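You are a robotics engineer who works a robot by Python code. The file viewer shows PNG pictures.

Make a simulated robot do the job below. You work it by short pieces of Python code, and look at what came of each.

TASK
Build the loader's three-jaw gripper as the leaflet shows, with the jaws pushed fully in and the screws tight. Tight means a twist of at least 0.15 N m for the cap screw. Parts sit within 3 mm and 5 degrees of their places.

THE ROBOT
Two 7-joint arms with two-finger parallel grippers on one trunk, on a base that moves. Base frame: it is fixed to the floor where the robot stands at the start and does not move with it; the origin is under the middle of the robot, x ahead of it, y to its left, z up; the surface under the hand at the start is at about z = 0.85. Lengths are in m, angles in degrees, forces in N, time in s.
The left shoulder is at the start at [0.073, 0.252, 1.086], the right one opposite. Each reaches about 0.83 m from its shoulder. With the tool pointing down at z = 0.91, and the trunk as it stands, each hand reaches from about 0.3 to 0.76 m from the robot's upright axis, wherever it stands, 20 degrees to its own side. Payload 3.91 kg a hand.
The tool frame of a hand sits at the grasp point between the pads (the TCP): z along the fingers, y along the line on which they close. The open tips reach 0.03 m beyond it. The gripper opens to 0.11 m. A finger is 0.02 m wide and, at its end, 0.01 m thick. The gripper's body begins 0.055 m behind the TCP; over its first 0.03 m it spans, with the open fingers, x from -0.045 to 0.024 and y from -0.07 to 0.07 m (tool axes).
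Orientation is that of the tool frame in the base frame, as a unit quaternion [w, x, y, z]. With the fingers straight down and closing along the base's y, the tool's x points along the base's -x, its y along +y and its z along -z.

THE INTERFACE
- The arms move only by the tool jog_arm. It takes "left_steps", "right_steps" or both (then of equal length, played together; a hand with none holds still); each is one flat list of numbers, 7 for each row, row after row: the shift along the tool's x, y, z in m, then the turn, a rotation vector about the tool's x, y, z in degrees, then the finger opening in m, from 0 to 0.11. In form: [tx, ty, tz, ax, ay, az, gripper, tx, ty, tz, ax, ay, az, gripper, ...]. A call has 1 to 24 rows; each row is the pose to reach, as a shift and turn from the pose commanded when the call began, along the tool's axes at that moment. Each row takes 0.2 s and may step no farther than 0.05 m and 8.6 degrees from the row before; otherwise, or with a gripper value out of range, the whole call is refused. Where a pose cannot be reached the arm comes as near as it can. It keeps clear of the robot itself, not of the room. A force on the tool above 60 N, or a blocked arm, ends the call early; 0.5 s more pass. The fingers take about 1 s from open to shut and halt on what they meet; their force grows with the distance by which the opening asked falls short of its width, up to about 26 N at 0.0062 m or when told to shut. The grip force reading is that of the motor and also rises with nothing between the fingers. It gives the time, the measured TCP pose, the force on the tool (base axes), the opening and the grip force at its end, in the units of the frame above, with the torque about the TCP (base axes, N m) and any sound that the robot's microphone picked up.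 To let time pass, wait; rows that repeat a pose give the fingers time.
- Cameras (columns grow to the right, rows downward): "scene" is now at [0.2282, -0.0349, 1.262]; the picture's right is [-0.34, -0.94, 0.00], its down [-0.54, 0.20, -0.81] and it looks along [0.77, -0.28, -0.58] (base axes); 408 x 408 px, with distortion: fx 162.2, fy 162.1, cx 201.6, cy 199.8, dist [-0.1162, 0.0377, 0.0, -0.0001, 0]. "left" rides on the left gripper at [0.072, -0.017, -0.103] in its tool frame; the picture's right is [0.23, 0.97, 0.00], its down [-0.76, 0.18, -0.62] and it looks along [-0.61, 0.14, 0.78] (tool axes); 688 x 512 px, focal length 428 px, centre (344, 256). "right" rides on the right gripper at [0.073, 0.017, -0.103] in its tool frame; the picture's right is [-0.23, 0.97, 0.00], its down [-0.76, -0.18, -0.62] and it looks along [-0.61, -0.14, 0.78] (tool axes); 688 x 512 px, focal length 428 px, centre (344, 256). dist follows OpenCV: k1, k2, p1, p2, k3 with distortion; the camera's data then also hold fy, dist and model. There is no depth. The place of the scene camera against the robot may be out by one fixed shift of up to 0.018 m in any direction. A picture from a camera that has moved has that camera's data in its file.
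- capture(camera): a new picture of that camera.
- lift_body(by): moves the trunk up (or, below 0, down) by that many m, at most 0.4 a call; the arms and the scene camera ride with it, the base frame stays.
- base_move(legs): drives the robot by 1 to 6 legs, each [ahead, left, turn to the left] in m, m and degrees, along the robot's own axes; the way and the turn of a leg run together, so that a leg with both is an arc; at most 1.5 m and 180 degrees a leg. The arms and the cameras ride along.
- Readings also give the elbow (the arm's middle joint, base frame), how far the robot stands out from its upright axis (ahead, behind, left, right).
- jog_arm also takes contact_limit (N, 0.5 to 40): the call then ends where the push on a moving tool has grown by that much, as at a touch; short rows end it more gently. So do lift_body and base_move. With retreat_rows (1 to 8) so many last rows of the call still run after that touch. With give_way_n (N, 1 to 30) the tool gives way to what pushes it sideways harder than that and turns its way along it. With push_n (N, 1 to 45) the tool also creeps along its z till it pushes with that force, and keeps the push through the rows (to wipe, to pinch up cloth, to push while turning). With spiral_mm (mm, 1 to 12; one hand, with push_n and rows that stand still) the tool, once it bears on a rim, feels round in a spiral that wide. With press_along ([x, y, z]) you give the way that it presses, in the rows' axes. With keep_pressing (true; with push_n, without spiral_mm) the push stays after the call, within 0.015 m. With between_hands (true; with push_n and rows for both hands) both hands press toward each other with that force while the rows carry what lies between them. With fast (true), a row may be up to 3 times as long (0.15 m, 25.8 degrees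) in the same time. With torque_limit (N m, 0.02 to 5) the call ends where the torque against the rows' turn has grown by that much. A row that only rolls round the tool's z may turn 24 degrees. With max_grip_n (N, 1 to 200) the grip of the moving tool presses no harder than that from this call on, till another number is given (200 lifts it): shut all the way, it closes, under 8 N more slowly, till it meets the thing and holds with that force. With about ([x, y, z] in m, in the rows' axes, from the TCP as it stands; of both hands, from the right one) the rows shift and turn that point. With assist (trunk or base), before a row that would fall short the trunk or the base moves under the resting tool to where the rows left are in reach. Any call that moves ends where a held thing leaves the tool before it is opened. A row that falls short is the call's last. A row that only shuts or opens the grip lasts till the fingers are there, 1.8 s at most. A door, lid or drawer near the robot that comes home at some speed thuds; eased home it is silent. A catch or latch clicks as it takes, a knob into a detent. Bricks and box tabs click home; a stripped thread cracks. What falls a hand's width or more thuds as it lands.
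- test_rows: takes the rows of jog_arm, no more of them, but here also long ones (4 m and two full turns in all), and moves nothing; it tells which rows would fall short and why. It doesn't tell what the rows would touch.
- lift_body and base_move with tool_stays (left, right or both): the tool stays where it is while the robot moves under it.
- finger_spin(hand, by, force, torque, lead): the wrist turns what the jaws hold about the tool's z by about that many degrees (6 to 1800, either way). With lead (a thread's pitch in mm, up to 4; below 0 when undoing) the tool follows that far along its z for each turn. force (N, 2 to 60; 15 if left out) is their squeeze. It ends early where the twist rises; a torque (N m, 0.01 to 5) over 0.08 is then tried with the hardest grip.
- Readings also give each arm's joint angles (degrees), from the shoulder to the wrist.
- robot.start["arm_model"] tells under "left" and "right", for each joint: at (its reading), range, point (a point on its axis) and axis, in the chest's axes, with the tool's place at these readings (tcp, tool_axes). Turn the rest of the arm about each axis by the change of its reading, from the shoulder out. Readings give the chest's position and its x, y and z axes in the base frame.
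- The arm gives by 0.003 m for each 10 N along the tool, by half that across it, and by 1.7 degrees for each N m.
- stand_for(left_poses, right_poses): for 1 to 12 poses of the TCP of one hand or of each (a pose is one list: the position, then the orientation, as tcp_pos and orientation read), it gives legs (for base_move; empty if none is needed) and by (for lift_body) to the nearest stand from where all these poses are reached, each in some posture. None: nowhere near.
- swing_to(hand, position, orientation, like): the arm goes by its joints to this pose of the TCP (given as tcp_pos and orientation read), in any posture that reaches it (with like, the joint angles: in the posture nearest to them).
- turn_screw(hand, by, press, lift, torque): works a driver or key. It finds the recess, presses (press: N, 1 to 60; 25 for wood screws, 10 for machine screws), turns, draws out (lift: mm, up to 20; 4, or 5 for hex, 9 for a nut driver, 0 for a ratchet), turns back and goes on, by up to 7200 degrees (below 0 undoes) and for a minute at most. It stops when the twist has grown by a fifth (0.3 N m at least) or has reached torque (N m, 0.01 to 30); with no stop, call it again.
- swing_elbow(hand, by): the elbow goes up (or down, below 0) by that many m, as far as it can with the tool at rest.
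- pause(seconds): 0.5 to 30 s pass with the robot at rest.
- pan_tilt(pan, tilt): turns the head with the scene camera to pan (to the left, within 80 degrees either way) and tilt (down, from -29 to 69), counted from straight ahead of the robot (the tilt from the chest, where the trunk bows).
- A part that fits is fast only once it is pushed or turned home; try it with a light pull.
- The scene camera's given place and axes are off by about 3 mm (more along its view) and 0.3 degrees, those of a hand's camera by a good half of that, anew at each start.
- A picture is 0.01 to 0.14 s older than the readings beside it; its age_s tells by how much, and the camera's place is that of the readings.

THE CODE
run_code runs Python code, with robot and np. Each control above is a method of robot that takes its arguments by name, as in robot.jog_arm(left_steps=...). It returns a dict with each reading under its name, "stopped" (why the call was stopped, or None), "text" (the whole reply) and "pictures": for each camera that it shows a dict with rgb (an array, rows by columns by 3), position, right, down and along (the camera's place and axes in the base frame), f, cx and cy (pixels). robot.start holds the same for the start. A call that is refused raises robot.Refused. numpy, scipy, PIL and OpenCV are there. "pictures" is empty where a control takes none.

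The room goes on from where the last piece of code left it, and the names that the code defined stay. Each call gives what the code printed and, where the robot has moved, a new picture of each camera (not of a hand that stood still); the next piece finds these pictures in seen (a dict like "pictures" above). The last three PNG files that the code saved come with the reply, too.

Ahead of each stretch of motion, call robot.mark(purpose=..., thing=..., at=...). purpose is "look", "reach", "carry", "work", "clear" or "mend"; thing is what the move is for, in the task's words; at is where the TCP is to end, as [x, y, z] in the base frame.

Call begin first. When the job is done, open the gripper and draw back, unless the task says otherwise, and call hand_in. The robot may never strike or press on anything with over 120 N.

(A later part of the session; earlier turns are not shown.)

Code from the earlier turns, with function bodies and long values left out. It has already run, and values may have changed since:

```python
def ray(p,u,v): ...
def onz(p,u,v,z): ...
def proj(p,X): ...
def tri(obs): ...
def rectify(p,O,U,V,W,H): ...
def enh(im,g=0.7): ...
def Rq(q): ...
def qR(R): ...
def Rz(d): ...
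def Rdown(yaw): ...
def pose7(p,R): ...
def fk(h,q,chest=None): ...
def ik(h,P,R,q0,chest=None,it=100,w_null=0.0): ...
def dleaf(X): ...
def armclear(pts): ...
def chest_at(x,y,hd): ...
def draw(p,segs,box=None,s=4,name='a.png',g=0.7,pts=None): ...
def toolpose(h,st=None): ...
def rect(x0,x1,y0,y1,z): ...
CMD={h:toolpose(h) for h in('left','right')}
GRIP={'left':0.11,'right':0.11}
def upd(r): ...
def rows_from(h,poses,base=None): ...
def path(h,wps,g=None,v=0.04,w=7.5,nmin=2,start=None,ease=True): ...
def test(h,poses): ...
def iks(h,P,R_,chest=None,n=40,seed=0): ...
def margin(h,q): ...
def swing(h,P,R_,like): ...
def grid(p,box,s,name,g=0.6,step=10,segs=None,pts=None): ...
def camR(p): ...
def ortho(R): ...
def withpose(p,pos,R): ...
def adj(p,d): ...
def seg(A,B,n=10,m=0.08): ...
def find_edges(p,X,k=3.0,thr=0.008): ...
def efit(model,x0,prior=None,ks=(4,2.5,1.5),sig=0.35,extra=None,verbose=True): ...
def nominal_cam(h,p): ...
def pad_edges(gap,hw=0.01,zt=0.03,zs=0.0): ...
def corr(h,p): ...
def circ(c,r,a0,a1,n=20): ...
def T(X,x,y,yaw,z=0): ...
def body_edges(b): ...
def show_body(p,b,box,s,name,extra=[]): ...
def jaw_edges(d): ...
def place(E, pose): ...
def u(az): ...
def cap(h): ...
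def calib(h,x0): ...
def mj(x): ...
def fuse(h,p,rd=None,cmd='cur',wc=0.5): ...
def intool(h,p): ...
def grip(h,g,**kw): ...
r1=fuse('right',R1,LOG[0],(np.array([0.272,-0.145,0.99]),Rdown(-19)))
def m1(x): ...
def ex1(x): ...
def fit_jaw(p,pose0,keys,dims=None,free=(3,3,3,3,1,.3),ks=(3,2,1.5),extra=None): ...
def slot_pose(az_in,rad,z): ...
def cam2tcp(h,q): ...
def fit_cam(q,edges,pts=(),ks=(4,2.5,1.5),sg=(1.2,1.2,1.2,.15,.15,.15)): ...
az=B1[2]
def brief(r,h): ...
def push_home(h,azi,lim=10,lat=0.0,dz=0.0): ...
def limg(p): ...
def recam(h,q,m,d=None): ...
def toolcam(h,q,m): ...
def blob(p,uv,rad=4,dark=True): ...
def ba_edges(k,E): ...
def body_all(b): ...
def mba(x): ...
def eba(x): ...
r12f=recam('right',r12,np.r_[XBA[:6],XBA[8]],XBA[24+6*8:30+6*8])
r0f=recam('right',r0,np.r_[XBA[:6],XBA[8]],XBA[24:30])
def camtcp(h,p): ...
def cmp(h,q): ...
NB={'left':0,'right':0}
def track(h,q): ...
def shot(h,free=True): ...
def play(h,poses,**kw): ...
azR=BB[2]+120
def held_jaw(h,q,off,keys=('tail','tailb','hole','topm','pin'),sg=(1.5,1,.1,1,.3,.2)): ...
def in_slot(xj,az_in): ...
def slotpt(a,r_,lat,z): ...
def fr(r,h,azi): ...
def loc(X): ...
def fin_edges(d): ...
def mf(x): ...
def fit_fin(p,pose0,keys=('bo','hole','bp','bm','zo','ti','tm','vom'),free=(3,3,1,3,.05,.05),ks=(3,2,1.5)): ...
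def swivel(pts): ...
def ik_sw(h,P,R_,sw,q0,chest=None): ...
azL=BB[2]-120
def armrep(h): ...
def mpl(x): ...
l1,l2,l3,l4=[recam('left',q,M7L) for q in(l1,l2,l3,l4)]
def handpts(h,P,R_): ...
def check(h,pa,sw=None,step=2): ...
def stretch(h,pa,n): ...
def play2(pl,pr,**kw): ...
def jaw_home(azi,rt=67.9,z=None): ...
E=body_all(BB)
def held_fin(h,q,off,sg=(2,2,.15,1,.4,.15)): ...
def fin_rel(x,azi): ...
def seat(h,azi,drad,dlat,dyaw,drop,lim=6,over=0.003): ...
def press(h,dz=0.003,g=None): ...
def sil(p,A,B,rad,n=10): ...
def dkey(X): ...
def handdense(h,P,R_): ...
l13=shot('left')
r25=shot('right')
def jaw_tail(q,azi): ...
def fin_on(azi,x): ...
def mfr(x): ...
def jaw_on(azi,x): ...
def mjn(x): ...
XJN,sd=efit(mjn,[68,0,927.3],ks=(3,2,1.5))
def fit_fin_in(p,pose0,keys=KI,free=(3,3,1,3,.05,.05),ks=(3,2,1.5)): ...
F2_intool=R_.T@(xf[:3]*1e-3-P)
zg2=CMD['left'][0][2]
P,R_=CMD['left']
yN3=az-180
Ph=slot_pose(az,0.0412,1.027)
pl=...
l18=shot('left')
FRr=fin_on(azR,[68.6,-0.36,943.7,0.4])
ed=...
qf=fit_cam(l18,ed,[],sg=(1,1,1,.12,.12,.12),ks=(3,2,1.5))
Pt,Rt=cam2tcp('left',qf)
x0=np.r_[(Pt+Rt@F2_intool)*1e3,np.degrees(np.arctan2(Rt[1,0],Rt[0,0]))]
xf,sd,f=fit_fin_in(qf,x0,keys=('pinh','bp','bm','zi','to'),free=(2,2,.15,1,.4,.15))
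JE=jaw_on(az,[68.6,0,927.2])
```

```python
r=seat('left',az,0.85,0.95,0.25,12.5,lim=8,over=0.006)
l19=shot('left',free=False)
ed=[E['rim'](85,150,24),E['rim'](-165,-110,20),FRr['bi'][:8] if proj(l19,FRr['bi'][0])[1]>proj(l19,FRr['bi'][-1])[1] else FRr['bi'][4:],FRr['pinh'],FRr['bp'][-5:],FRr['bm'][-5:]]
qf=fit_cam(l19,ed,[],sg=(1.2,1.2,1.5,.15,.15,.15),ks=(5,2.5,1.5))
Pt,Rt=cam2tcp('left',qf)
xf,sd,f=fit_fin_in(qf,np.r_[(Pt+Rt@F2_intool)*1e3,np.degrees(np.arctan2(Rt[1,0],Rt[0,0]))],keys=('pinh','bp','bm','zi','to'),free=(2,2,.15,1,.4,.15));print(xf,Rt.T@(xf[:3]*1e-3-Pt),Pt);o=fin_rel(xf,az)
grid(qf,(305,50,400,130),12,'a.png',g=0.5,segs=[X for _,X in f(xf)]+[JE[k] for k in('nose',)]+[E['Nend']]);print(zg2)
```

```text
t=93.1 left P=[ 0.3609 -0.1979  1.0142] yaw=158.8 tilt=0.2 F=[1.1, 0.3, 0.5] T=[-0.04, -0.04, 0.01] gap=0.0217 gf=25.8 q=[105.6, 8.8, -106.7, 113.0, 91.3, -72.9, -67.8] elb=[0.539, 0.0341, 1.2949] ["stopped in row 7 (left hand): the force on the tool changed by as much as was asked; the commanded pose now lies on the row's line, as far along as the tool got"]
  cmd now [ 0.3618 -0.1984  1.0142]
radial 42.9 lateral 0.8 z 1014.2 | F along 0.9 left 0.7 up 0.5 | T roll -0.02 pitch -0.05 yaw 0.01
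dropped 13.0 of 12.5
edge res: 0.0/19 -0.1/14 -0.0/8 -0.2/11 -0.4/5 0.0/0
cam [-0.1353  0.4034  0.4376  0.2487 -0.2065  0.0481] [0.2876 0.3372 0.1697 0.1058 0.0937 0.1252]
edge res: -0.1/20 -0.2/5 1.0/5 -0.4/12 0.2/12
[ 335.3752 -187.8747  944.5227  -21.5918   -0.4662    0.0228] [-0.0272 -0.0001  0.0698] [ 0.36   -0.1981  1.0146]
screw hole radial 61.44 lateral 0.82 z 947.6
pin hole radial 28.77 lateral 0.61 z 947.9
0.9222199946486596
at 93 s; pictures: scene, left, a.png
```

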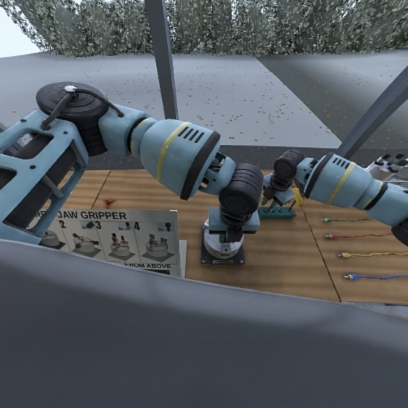

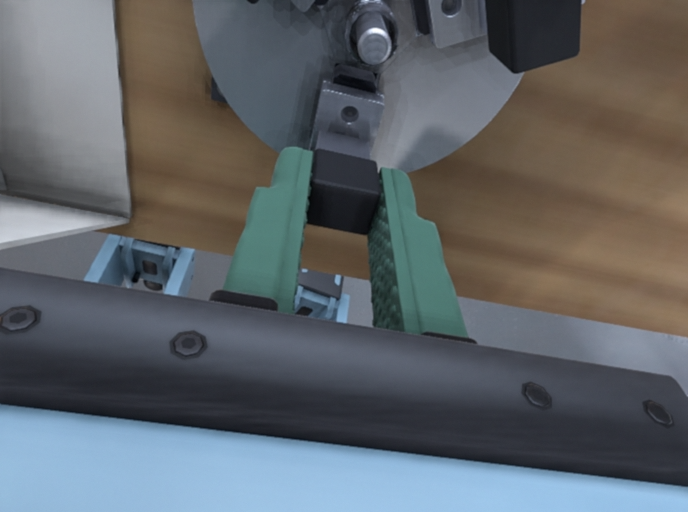

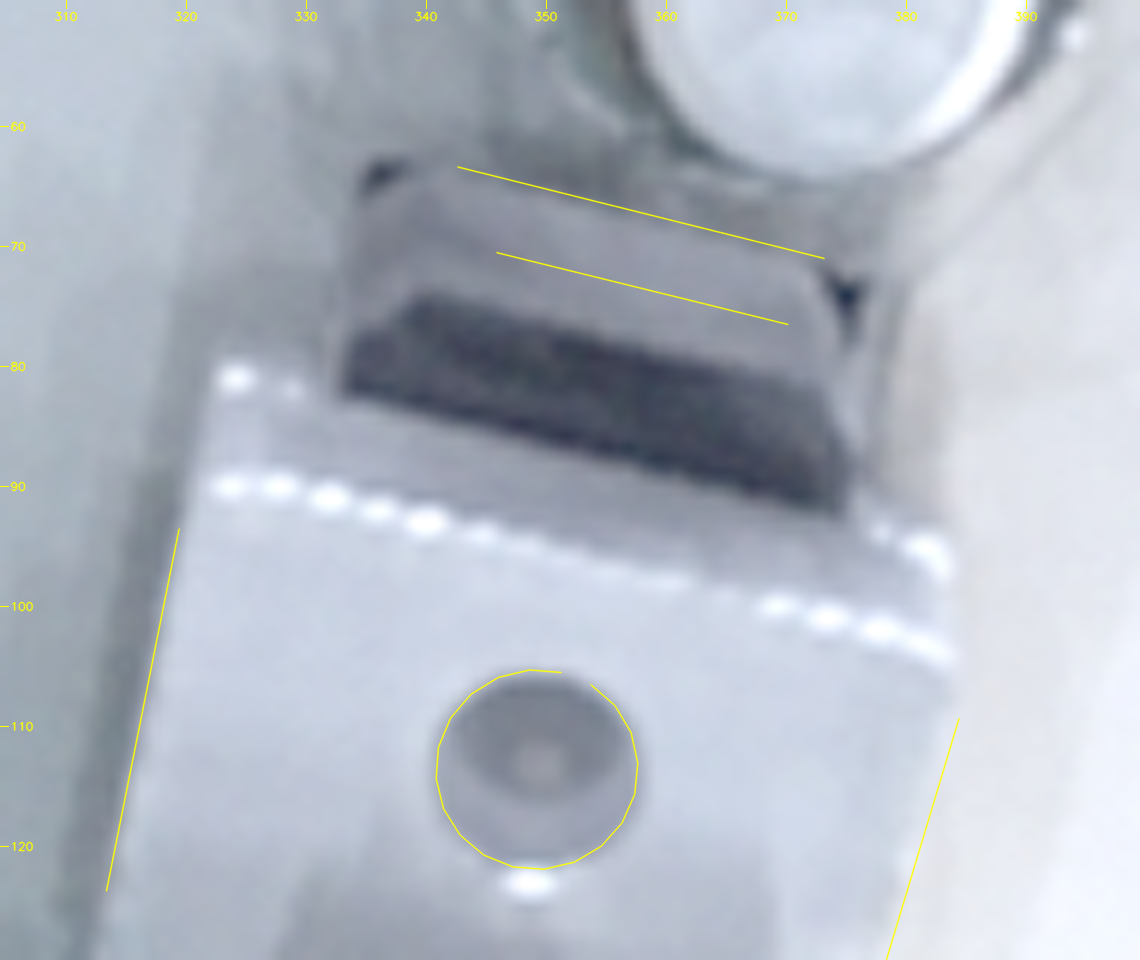

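```python
P,R_=CMD['left']
robot.mark(purpose='work',thing='near jaw, pushed fully in',at=[float(v) for v in P+0.002*u(az)])
r=play('left',[(P+s*u(az)-[0,0,0.0005],R_,0.0) for s in(0.001,0.002,0.003,0.0035,0.0035,0.0035)]);fr(r,'left',az);print([l for l in r['text'].split('\n') if 'mean' in l])
l20=shot('left',free=False)
ed=[E['rim'](85,150,24),E['rim'](-165,-110,20),FRr['bi'][:8] if proj(l20,FRr['bi'][0])[1]>proj(l20,FRr['bi'][-1])[1] else FRr['bi'][4:],FRr['pinh'],FRr['bp'][-5:],FRr['bm'][-5:]]
qf=fit_cam(l20,ed,[],sg=(1.2,1.2,1.5,.15,.15,.15),ks=(5,2.5,1.5))
Pt,Rt=cam2tcp('left',qf)
xf,sd,f=fit_fin_in(qf,np.r_[(Pt+Rt@F2_intool)*1e3,np.degrees(np.arctan2(Rt[1,0],Rt[0,0]))],keys=('pinh','bp','bm','zi','to'),free=(2,2,.15,1,1,.15));print(xf,Rt.T@(xf[:3]*1e-3-Pt),Pt);o=fin_rel(xf,az)
grid(qf,(305,50,400,130),12,'a.png',g=0.5,segs=[X for _,X in f(xf)]+[JE[k] for k in('nose',)]+[E['Nend']])
```

```text
t=94.3 left P=[ 0.3636 -0.1992  1.0156] yaw=159.3 tilt=0.1 F=[-1.1, 0.3, -0.1] T=[0.0, 0.01, 0.0] gap=0.0217 gf=26.1 q=[105.5, 9.1, -106.7, 112.7, 91.3, -72.8, -67.9] elb=[0.5411, 0.0363, 1.293] []
radial 39.9 lateral 0.5 z 1015.6 | F along -1.1 left -0.1 up -0.1 | T roll -0.00 pitch 0.01 yaw 0.00
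['left_mean force: [-0.38, -0.2, 0.28]', 'right_mean force: [0.12, 0.28, -0.09]']
edge res: 0.0/20 -0.1/15 -0.1/8 -0.2/20 -0.4/5 0.0/0
cam [ 0.5475  0.151   0.7026  0.2966 -0.1855  0.0722] [0.2732 0.3296 0.1557 0.1027 0.0921 0.1235]
edge res: -0.1/20 -0.2/5 0.8/5 -0.3/12 0.2/12
[ 337.6735 -188.8174  944.6126  -21.2      -0.3375    0.0285] [-0.0272 -0.0002  0.0699] [ 0.3626 -0.1988  1.0146]
screw hole radial 58.95 lateral 0.83 z 947.7
pin hole radial 26.27 lateral 0.85 z 947.9
at 94 s; pictures: scene, a.png
```

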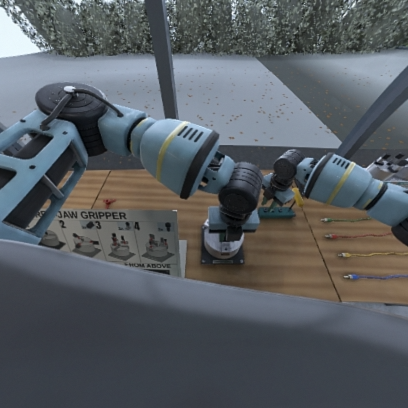

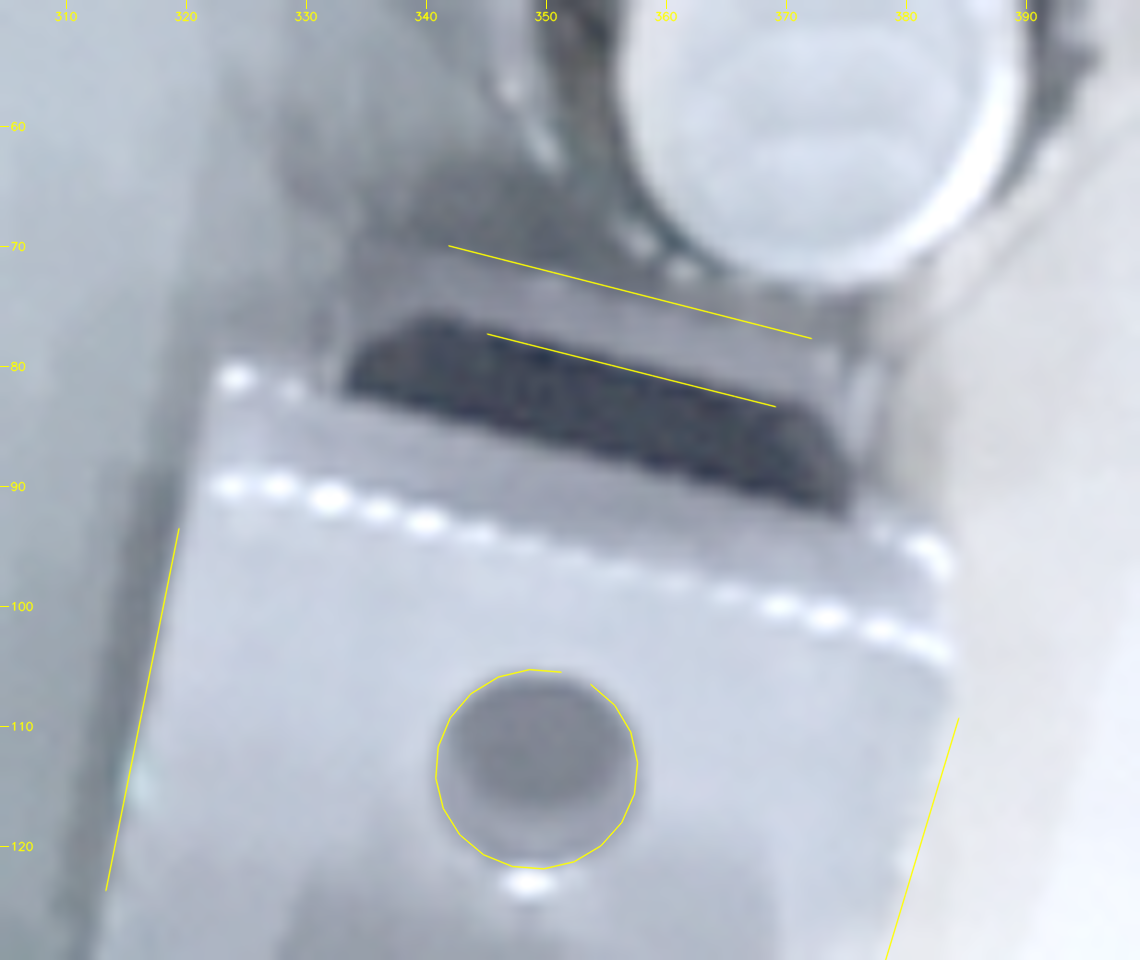

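```python
grid(l3,(315,280,430,340),10,'a.png')
t1=tri([(l1,396.3,284),(l3,332.5,301.5)]);t2=tri([(l1,433.3,269.3),(l3,412,301)]);print(t1,t2)
for z in(0.868,0.872,0.876): print('hub top',z,onz(l1,420.8,291,z))
print('third tip',onz(l1,428,297.5,t1[0][2]))
# screw head fit
def head_fit(q,c0,rad=0.0065,free_r=True):
    def f(x): return [(q,circ([x[0]*1e-3,x[1]*1e-3,c0[2]],x[2]*1e-3,0,350,36))]
    x,sd=efit(f,[c0[0]*1e3,c0[1]*1e3,rad*1e3],ks=(3,1.5));return x
for uv in[(341.8,159.5),(368.5,77)]:
    print(tri([(r25,*uv),(r12f,*({341.8:(111.3,243.5),368.5:(68.3,241)}[uv[0]])),(l13,*({341.8:(555.5,310),368.5:(556,335)}[uv[0]]))]))
grid(l13,(505,235,605,365),8,'b.png')
```

```text
(array([0.758 , 0.1504, 0.8568]), [array([-0. , -0.5]), array([-0.3,  1. ])]) (array([0.7209, 0.1947, 0.8542]), [array([-0.1, -0.4]), array([-0.1,  0.7])])
hub top 0.868 [0.7545 0.1857 0.868 ]
hub top 0.872 [0.7511 0.1839 0.872 ]
hub top 0.876 [0.7476 0.182  0.876 ]
third tip [0.7745 0.2061 0.8568]
(array([ 0.4551, -0.4347,  0.8826]), [array([-0.7, -0.2]), array([-0.7,  1.5]), array([-1.8, -0.8])])
(array([ 0.4439, -0.4644,  0.8827]), [array([-1.2, -0.3]), array([-0.7,  1.6]), array([-1.9, -0.7])])
at 94 s; pictures: a.png, b.png
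```

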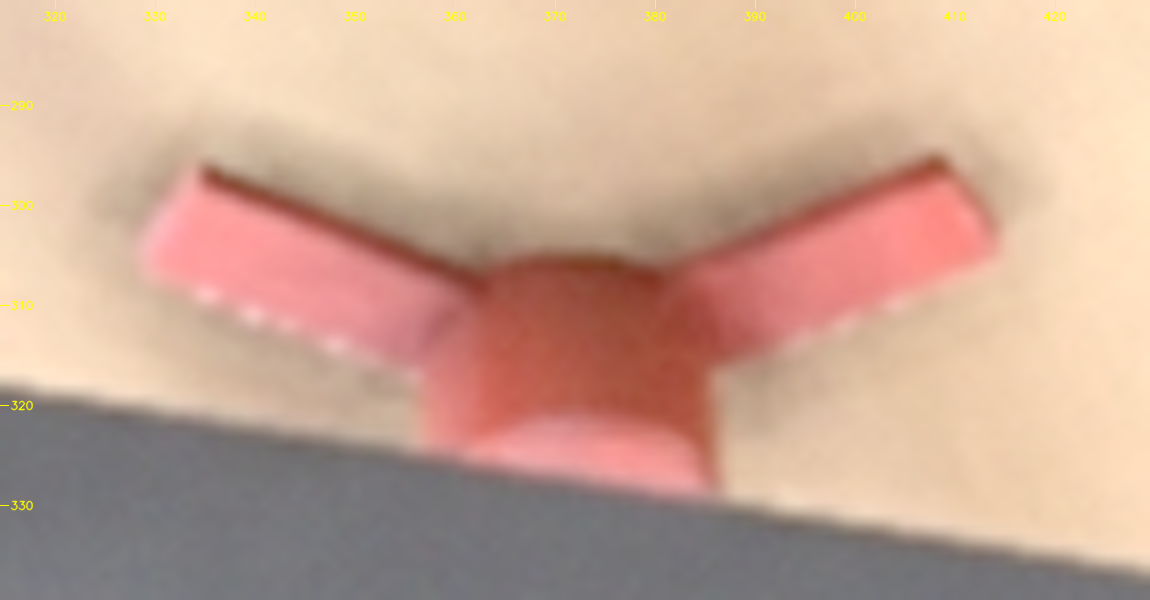

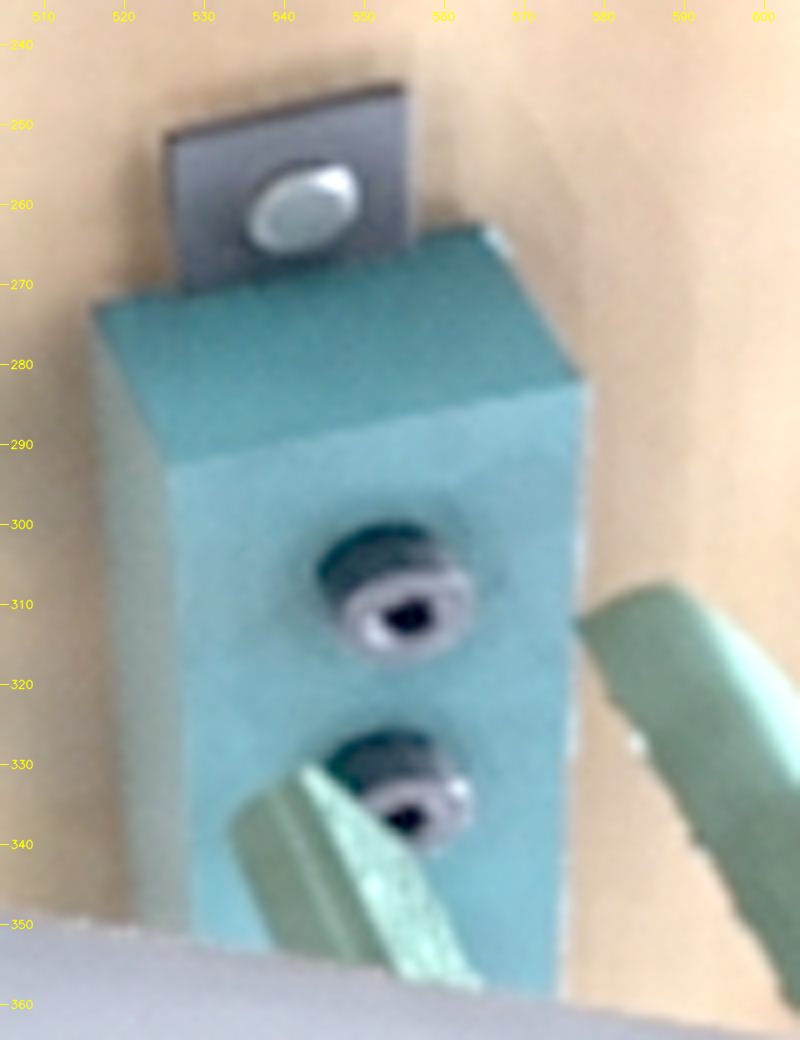

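```python
print(tri([(r12f,146.5,259),(r0f,344,232),(l2,186,73),(l13,577.5,282.5)]))
print(tri([(r12f,136.5,218),(r0f,349,202),(l2,179.5,29.5),(l13,526,292),(r25,374,204.5)]))
h1=head_fit(r25,[0.4551,-0.4347,0.8818]);h2=head_fit(r25,[0.4439,-0.4644,0.8818]);print(h1,h2)
tc=intool('right',r1)
def ony(p,uu,vv,x): o,d=ray(p,uu,vv);return o+d*(x-o[0])/d[0]
print('my finger outline (x=+0.0096):',[np.round(ony(tc,*uv,0.0096)*1e3,1) for uv in[(501,123.3),(535,123),(562,154),(587,153.5),(600,166),(660,230)]])
GS=np.array([0.7511,0.1837,0.852+0.0075+0.03]);ySt=-168.2
P,R_=CMD['left']
pl=path('left',[(P+[0.001,0,0.04],R_),([0.43,-0.2,1.075],Rdown(-198)),([0.62,-0.11,1.05],Rdown(-186)),([0.73,0.08,0.99],Rdown(-174)),(GS+[0,0,0.045],Rdown(ySt))],g=0.036,v=0.04)
check('left',pl+[(GS,Rdown(ySt),0)],17,step=1);test('left',pl+[(GS,Rdown(ySt),0.03)])
```

```text
(array([ 0.4801, -0.4213,  0.8766]), [array([0.5, 1.6]), array([-0.4,  1.4]), array([-1.5, -1.6]), array([-2.1, -2.1])])
(array([ 0.4438, -0.4079,  0.8748]), [array([0.2, 1.1]), array([-0.9,  1.3]), array([-1.8, -1.8]), array([-2.3, -2. ]), array([-2. ,  1.5])])
edge res: 0.1/25
edge res: -0.0/36
[ 455.2759 -433.9256    6.2983] [ 443.4813 -463.5458    6.5348]
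my finger outline (x=+0.0096): [array([ 9.6, 55.7, 29.8]), array([ 9.6, 64.6, 25. ]), array([ 9.6, 64.3,  3.2]), array([ 9.6, 69.7,  0.9]), array([ 9.6, 69.8, -6.2]), array([  9.6,  69. , -33.7])]
arm axis to leaflet [0.154 0.172 0.182 0.186 0.192 0.2   0.198 0.196 0.193 0.19  0.185 0.175 0.164 0.152 0.139 0.123 0.105 0.097 0.068] 
hand to leaflet [0.06  0.057 0.045 0.041 0.058 0.083 0.105 0.123 0.137 0.147 0.153 0.156 0.157 0.156 0.154 0.153 0.154 0.154 0.177] 
j7 [ -69.  -72.  -78.  -83.  -87.  -91.  -95.  -98. -101. -103. -106. -109. -112. -115. -117. -120. -123. -124. -125.]
test: every row is in reach
at 94 s; pictures: scene
```

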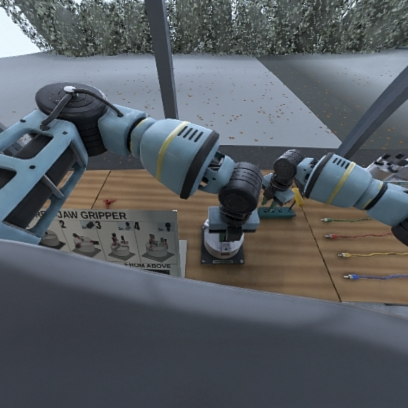

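```python
P,R_=CMD['left'];robot.mark(purpose='clear',thing='third finger',at=[float(v) for v in P+[0,0,0.04]])
r=play('left',[(P,R_,0.034)])
l21=shot('left',free=False)
GRIP['left']=0.034
pl=path('left',[(P+[0.001,0,0.04],R_),([0.43,-0.2,1.075],Rdown(-198)),([0.62,-0.11,1.05],Rdown(-186)),([0.73,0.08,0.995],Rdown(-174)),(GS+[0,0,0.055],Rdown(ySt))],g=0.036,v=0.04)
Gs=np.array([h1[0]*1e-3,h1[1]*1e-3-0.0002,0.906]);Rs=CMD['right'][1]
pr=path('right',[(Gs,Rs)],g=0.022,v=0.006,nmin=4)
pr=pr+[(Gs,Rs,0.022)]*(len(pl)-len(pr))
robot.mark(purpose='reach',thing='first screw (left hand reaches for the star)',at=[float(v) for v in Gs])
r=play2(pl,pr);armrep('left');NB['left']=0
r26=shot('right');l22=shot('left');cmp('right',r26)
grid(r26,(280,130,410,260),7,'a.png',segs=[circ([h1[0]*1e-3,h1[1]*1e-3,z],0.0065,0,360,30) for z in(0.882,0.874)])
grid(l22,(250,10,450,210),5,'b.png',pts=[[0.7511,0.1837,0.872]])
```

```text
t=94.9 left P=[ 0.364  -0.2003  1.0135] yaw=159.3 tilt=0.1 F=[-0.1, -0.5, -0.3] T=[0.0, 0.03, 0.04] gap=0.0335 gf=0.1 q=[105.4, 9.1, -106.8, 112.5, 91.3, -72.8, -68.1] elb=[0.5403, 0.0361, 1.2954] []
t=99.0 left P=[0.7498 0.1861 0.9461] yaw=-168.3 tilt=0.4 F=[0.3, 0.5, -0.7] T=[0.01, -0.02, -0.01] gap=0.0356 gf=0.0 q=[97.5, 68.0, -111.5, 82.0, 93.4, -68.6, -124.5] elb=[0.5262, 0.3644, 1.2465] []
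t=99.0 right P=[ 0.4537 -0.4335  0.9066] yaw=98.6 tilt=0.1 F=[-0.5, 0.6, 0.8] T=[0.02, -0.02, -0.03] gap=0.0229 gf=0.0 q=[79.6, 29.9, -90.0, 80.5, 75.9, -78.5, -77.3] elb=[0.1625, -0.5129, 1.162] []
left swivel 17 arm-to-leaflet 0.104
cmd [ 0.455  -0.4342  0.9064] read-cmd [-1.2567  0.6572  0.1614] cam-cmd [ 0.6184 -0.7203  0.7157] rot cam [ 0.0342 -0.074   0.0509]
at 99 s; pictures: scene, right, left, a.png, b.png
```

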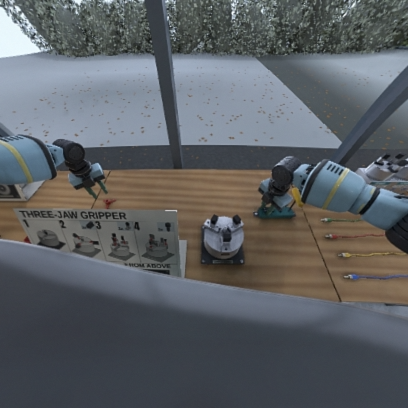

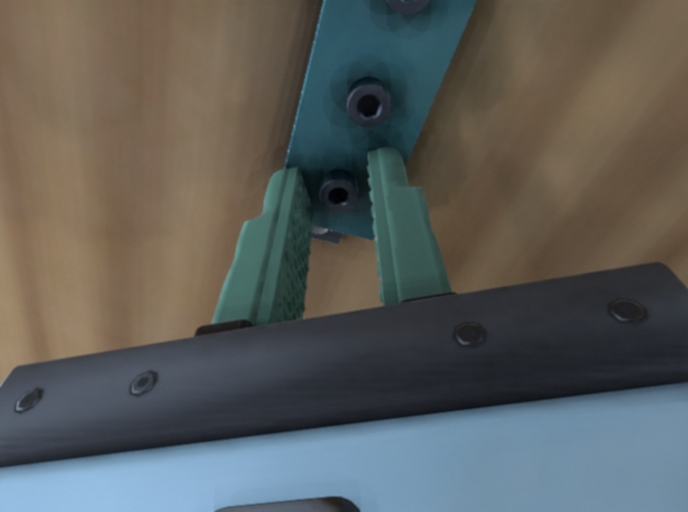

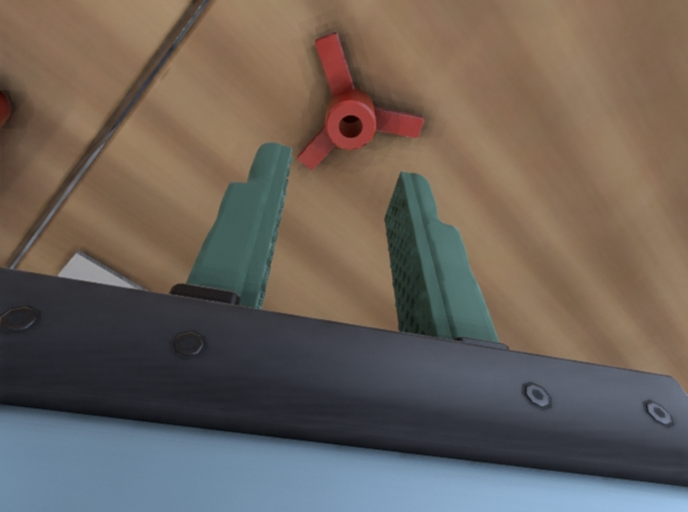

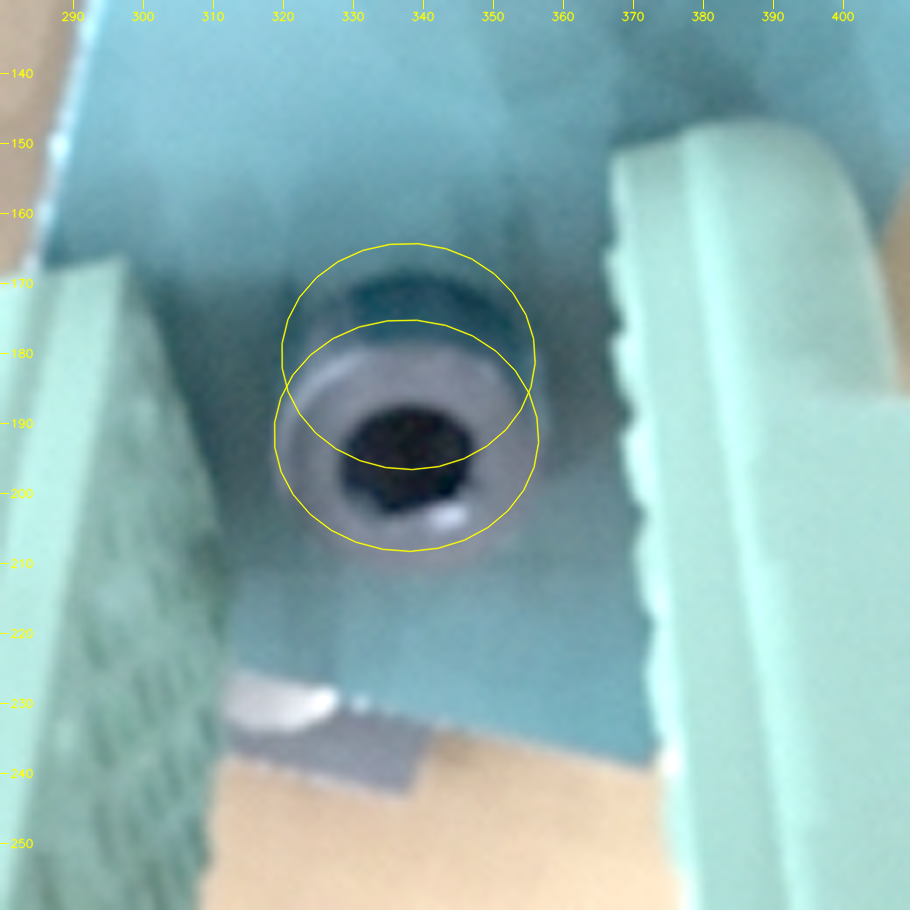

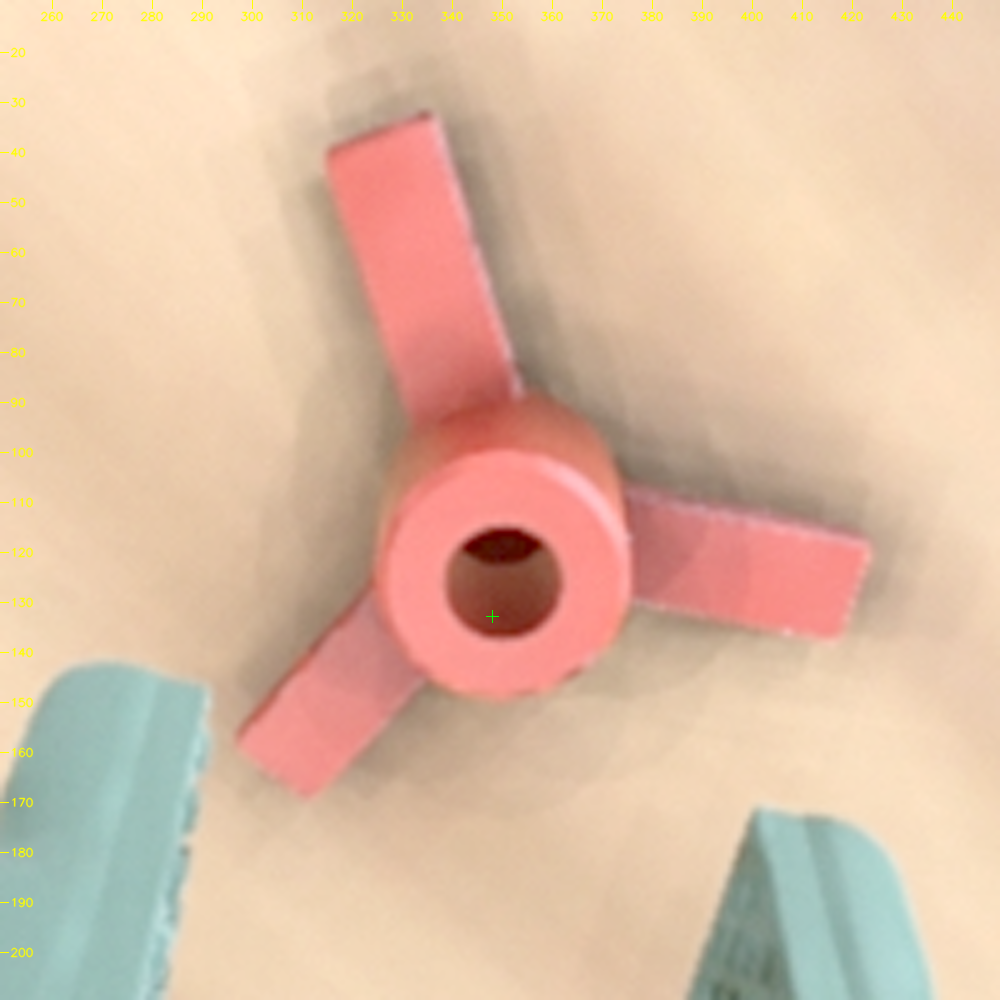

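```python
r=grip('right',0.0)
r27=shot('right')
t27=intool('right',r27)
P,R_=CMD['right'];zgs=P[2]
def hole_pt(azi,rad=59.75,z=0.9552): return slot_pose(azi,rad*1e-3,z)
Ph=hole_pt(azR,60.5,1.018)
pr=path('right',[(P+[0,0,0.012],R_),(P+[0,0,0.035],R_),([0.44,-0.39,0.995],R_),(Ph+[0.004,-0.025,0.004],Rdown(azR)),(Ph,Rdown(azR))],v=0.025)
robot.mark(purpose='carry',thing='first cap screw',at=[float(v) for v in hole_pt(azR,60.5,0.994)])
r=play('right',pr)
r28=shot('right');cmp('right',r28)
grid(r28,(285,100,395,230),8,'a.png',segs=[v for k,v in FRr.items() if k in('hole','bo','bp','bm')],g=0.5)
```

```text
t=99.5 right P=[ 0.4538 -0.4334  0.9065] yaw=98.6 tilt=0.1 F=[-0.5, 0.5, 0.8] T=[-0.01, -0.05, 0.02] gap=0.0121 gf=26.0 q=[79.6, 29.9, -90.0, 80.5, 75.9, -78.5, -77.3] elb=[0.1625, -0.5129, 1.162] []
t=102.1 right P=[ 0.4099 -0.273   1.0185] yaw=98.6 tilt=0.1 F=[-0.2, 0.2, 0.3] T=[0.0, 0.02, -0.04] gap=0.0122 gf=26.1 q=[86.7, 23.9, -86.4, 107.7, 80.2, -92.2, -46.0] elb=[0.1993, -0.4979, 1.2016] []
cmd [ 0.4098 -0.2738  1.0181] read-cmd [0.0668 0.7913 0.4453] cam-cmd [ 0.5841  0.1402 -0.1168] rot cam [-0.0518 -0.1378  0.0532]
at 102 s; pictures: scene, right, a.png
```

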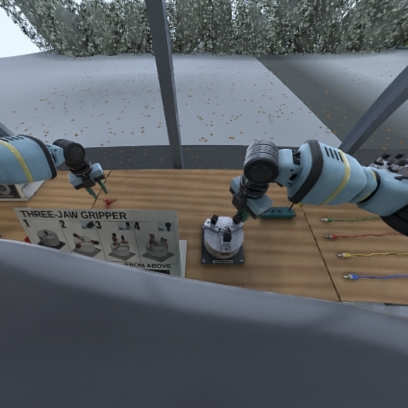

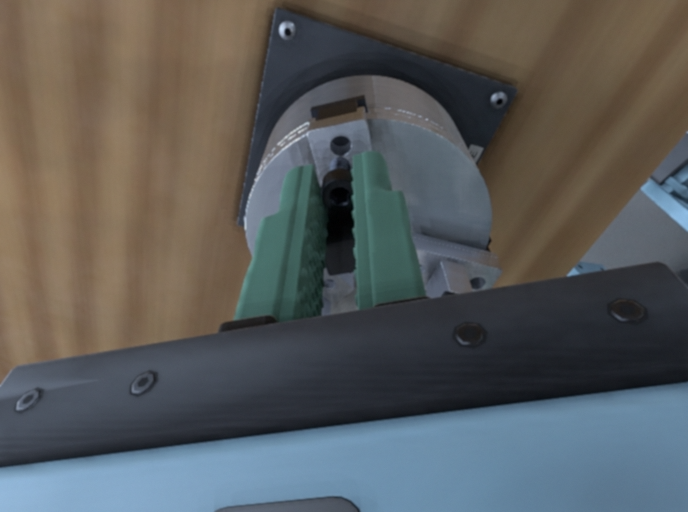

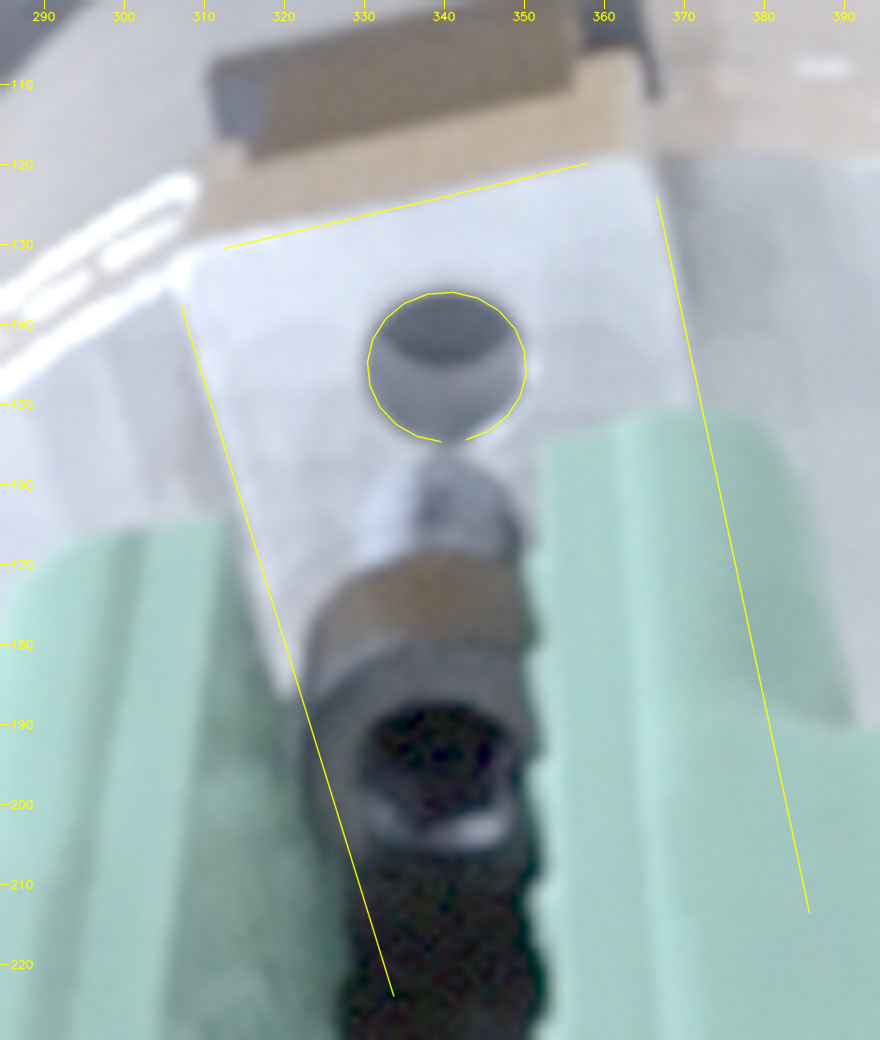

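```python
def hole_fit(q,c0,rad=0.00411):
    x,sd=efit(lambda x:[(q,circ([x[0]*1e-3,x[1]*1e-3,c0[2]],rad,0,342,20))],[c0[0]*1e3,c0[1]*1e3],ks=(3,1.5));return np.array([x[0]*1e-3,x[1]*1e-3,c0[2]])
tq=intool('right',r28)
for zt in(0.0235,0.0245):
    print('head top centre',onz(tq,339.3,195.3,zt))
X=onz(tq,339.3,195.3,0.024)
print('head bottom rim',[ (z,proj(tq,[X[0]+0.0062,X[1]+0.0014,z])) for z in(0.030,0.032,0.034)])
print('tip rim',[ (z,proj(tq,[X[0]+0.0035,X[1]+0.0008,z])) for z in(0.044,0.046,0.048,0.05)])
grid(tq,(305,140,375,220),12,'a.png',segs=[circ([X[0],X[1],z],r_,0,360,30) for z,r_ in((0.024,0.0062),(0.032,0.0062),(0.048,0.0036))],g=0.5)
Hh=hole_fit(r28,hole_pt(azR));P,R_=r28['tcp'];Xs=P+R_@X;print('hole',Hh,'screw',Xs,'delta rad/lat',-(Hh-Xs)@u(azR)*1e3,(Hh-Xs)@u(azR+90)*1e3)
```

```text
head top centre [-0.0008 -0.      0.0235]
head top centre [-0.0014 -0.0002  0.0245]
head bottom rim [(0.03, array([339.1949, 170.3757])), (0.032, array([339.242 , 167.6937])), (0.034, array([339.2882, 165.0673]))]
tip rim [(0.044, array([339.6262, 159.5832])), (0.046, array([339.6655, 157.215 ])), (0.048, array([339.704, 154.892])), (0.05, array([339.7418, 152.613 ]))]
edge res: -0.2/20
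hole [ 0.4101 -0.2733  0.9552] screw [ 0.41   -0.2724  0.9942] delta rad/lat 0.8441382281396063 0.0246436694991382
at 102 s; pictures: a.png
```

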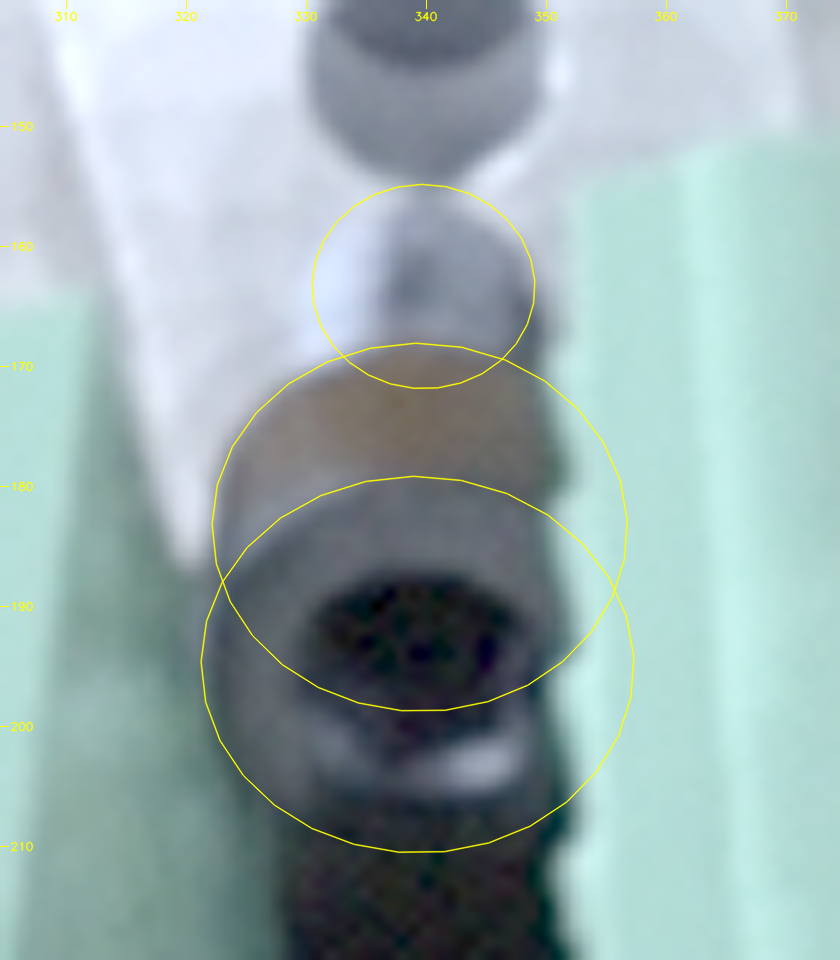

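```python
def lower(h,dxy,drop,lim=5,fastpart=0.010):
    P,R_=CMD[h];Pb=P+np.r_[dxy[:2],0];g=GRIP[h]
    ss=[fastpart/2,fastpart]+list(np.linspace(fastpart,drop,int(np.ceil((drop-fastpart)/0.004))+1)[1:])
    r=play(h,[(Pb-[0,0,s],R_,g) for s in ss],contact_limit=lim);print('dropped %.1f'%((P[2]-r[h+'_tcp_pos'][2])*1e3));return r
r=lower('right',(Hh-Xs),0.030);fr(r,'right',azR)
r29=shot('right',free=False)
grid(r29,(285,110,395,230),8,'a.png',g=0.5)
```

```text
t=104.3 right P=[ 0.4106 -0.2764  0.9902] yaw=98.6 tilt=0.2 F=[-0.2, -0.9, 0.1] T=[-0.03, 0.01, -0.02] gap=0.0122 gf=25.8 q=[85.4, 24.1, -89.0, 106.8, 78.0, -89.3, -46.5] elb=[0.1966, -0.4955, 1.1941] ["stopped in row 7 (right hand): the force on the tool changed by as much as was asked; the commanded pose now lies on the row's line, as far along as the tool got"]
  cmd now [ 0.4099 -0.2746  0.9902]
dropped 27.9
radial 63.1 lateral -0.5 z 990.2 | F along -0.9 left 0.3 up 0.1 | T roll 0.01 pitch 0.03 yaw -0.02
at 104 s; pictures: scene, right, a.png
```

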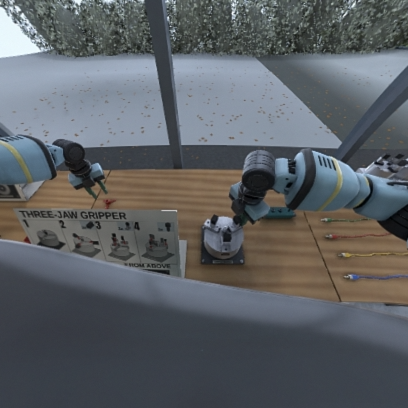

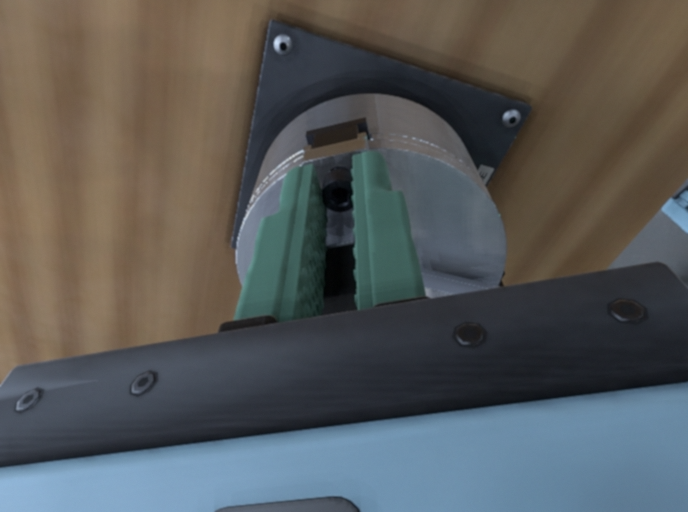

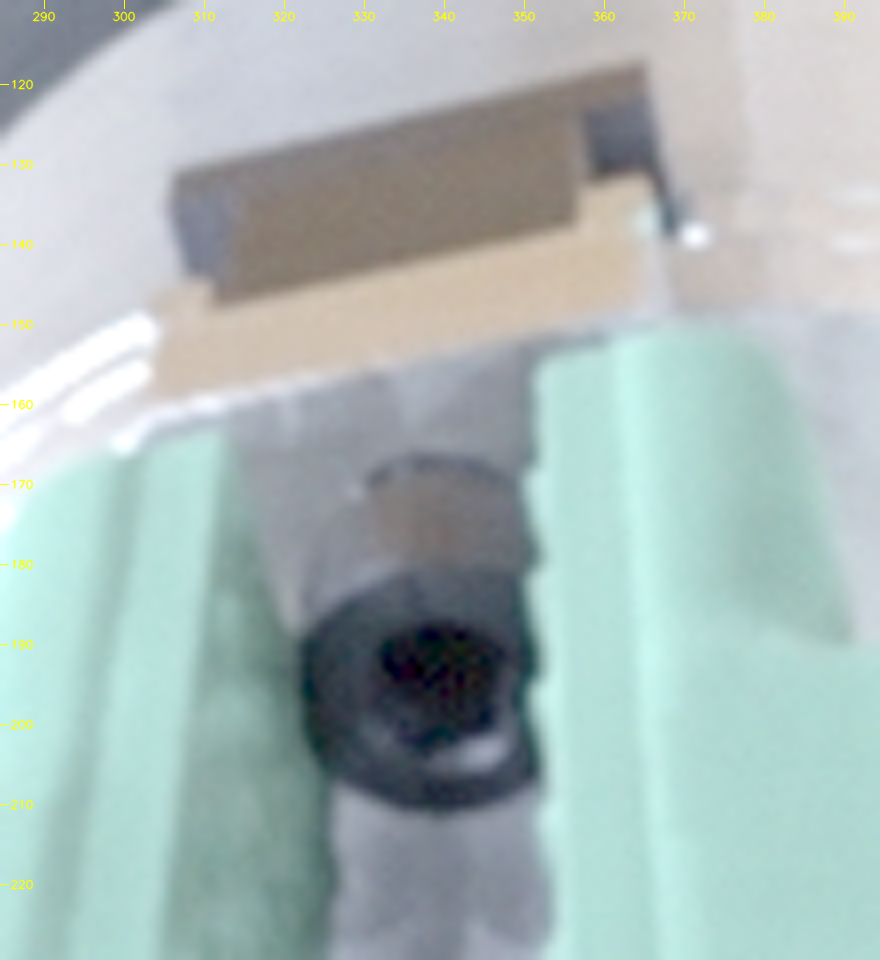

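```python
P,R_=CMD['right'];robot.mark(purpose='clear',thing='first cap screw',at=[float(v) for v in P+[0,-0.01,0.015]])
r=play('right',[(P,R_,0.022)])
r30=shot('right',free=False)
S2_=np.array([h2[0]*1e-3,h2[1]*1e-3-0.0002,0.0]);y2s=62
pr=path('right',[(P+[0.001,-0.006,0.014],R_),([0.425,-0.35,1.005],Rdown(85)),([0.442,-0.445,0.965],Rdown(66)),(S2_+[0,0,0.925],Rdown(y2s))],g=0.022,v=0.028)
print('key',[round(dkey(handdense('right',np.array(a),b)).min(),3) for a,b,c in pr+[(S2_+[0,0,0.906],Rdown(y2s),0.02)]]);test('right',pr)
robot.mark(purpose='reach',thing='second cap screw',at=[float(v) for v in S2_+[0,0,0.906]])
r=play('right',pr)
r31=shot('right');cmp('right',r31)
grid(r30,(285,110,395,230),8,'a.png',g=0.5)
grid(r31,(280,40,410,220),6,'b.png',segs=[circ([S2_[0],S2_[1],0.8825],0.0062,0,360,30)])
```

```text
t=104.8 right P=[ 0.4106 -0.2764  0.9902] yaw=98.6 tilt=0.1 F=[0.3, -0.1, -0.1] T=[-0.02, 0.0, -0.02] gap=0.0222 gf=0.1 q=[85.4, 24.1, -89.0, 106.8, 78.0, -89.3, -46.5] elb=[0.1966, -0.4955, 1.1941] []
key [np.float64(0.169), np.float64(0.157), np.float64(0.142), np.float64(0.13), np.float64(0.117), np.float64(0.103), np.float64(0.08), np.float64(0.058), np.float64(0.034), np.float64(0.026), np.float64(0.02)]
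test: every row is in reach
t=107.3 right P=[ 0.4434 -0.4642  0.9253] yaw=62.3 tilt=0.3 F=[-0.2, 0.5, 0.2] T=[-0.03, -0.01, -0.01] gap=0.0222 gf=0.3 q=[80.2, 33.7, -87.3, 81.4, 76.8, -81.0, -44.2] elb=[0.1477, -0.5283, 1.1709] []
cmd [ 0.4437 -0.4641  0.9258] read-cmd [-0.2735 -0.0583 -0.4667] cam-cmd [0.2735 0.0583 0.4667] rot cam [-0.0017  0.097   0.0833]
at 107 s; pictures: scene, right, a.png, b.png
```

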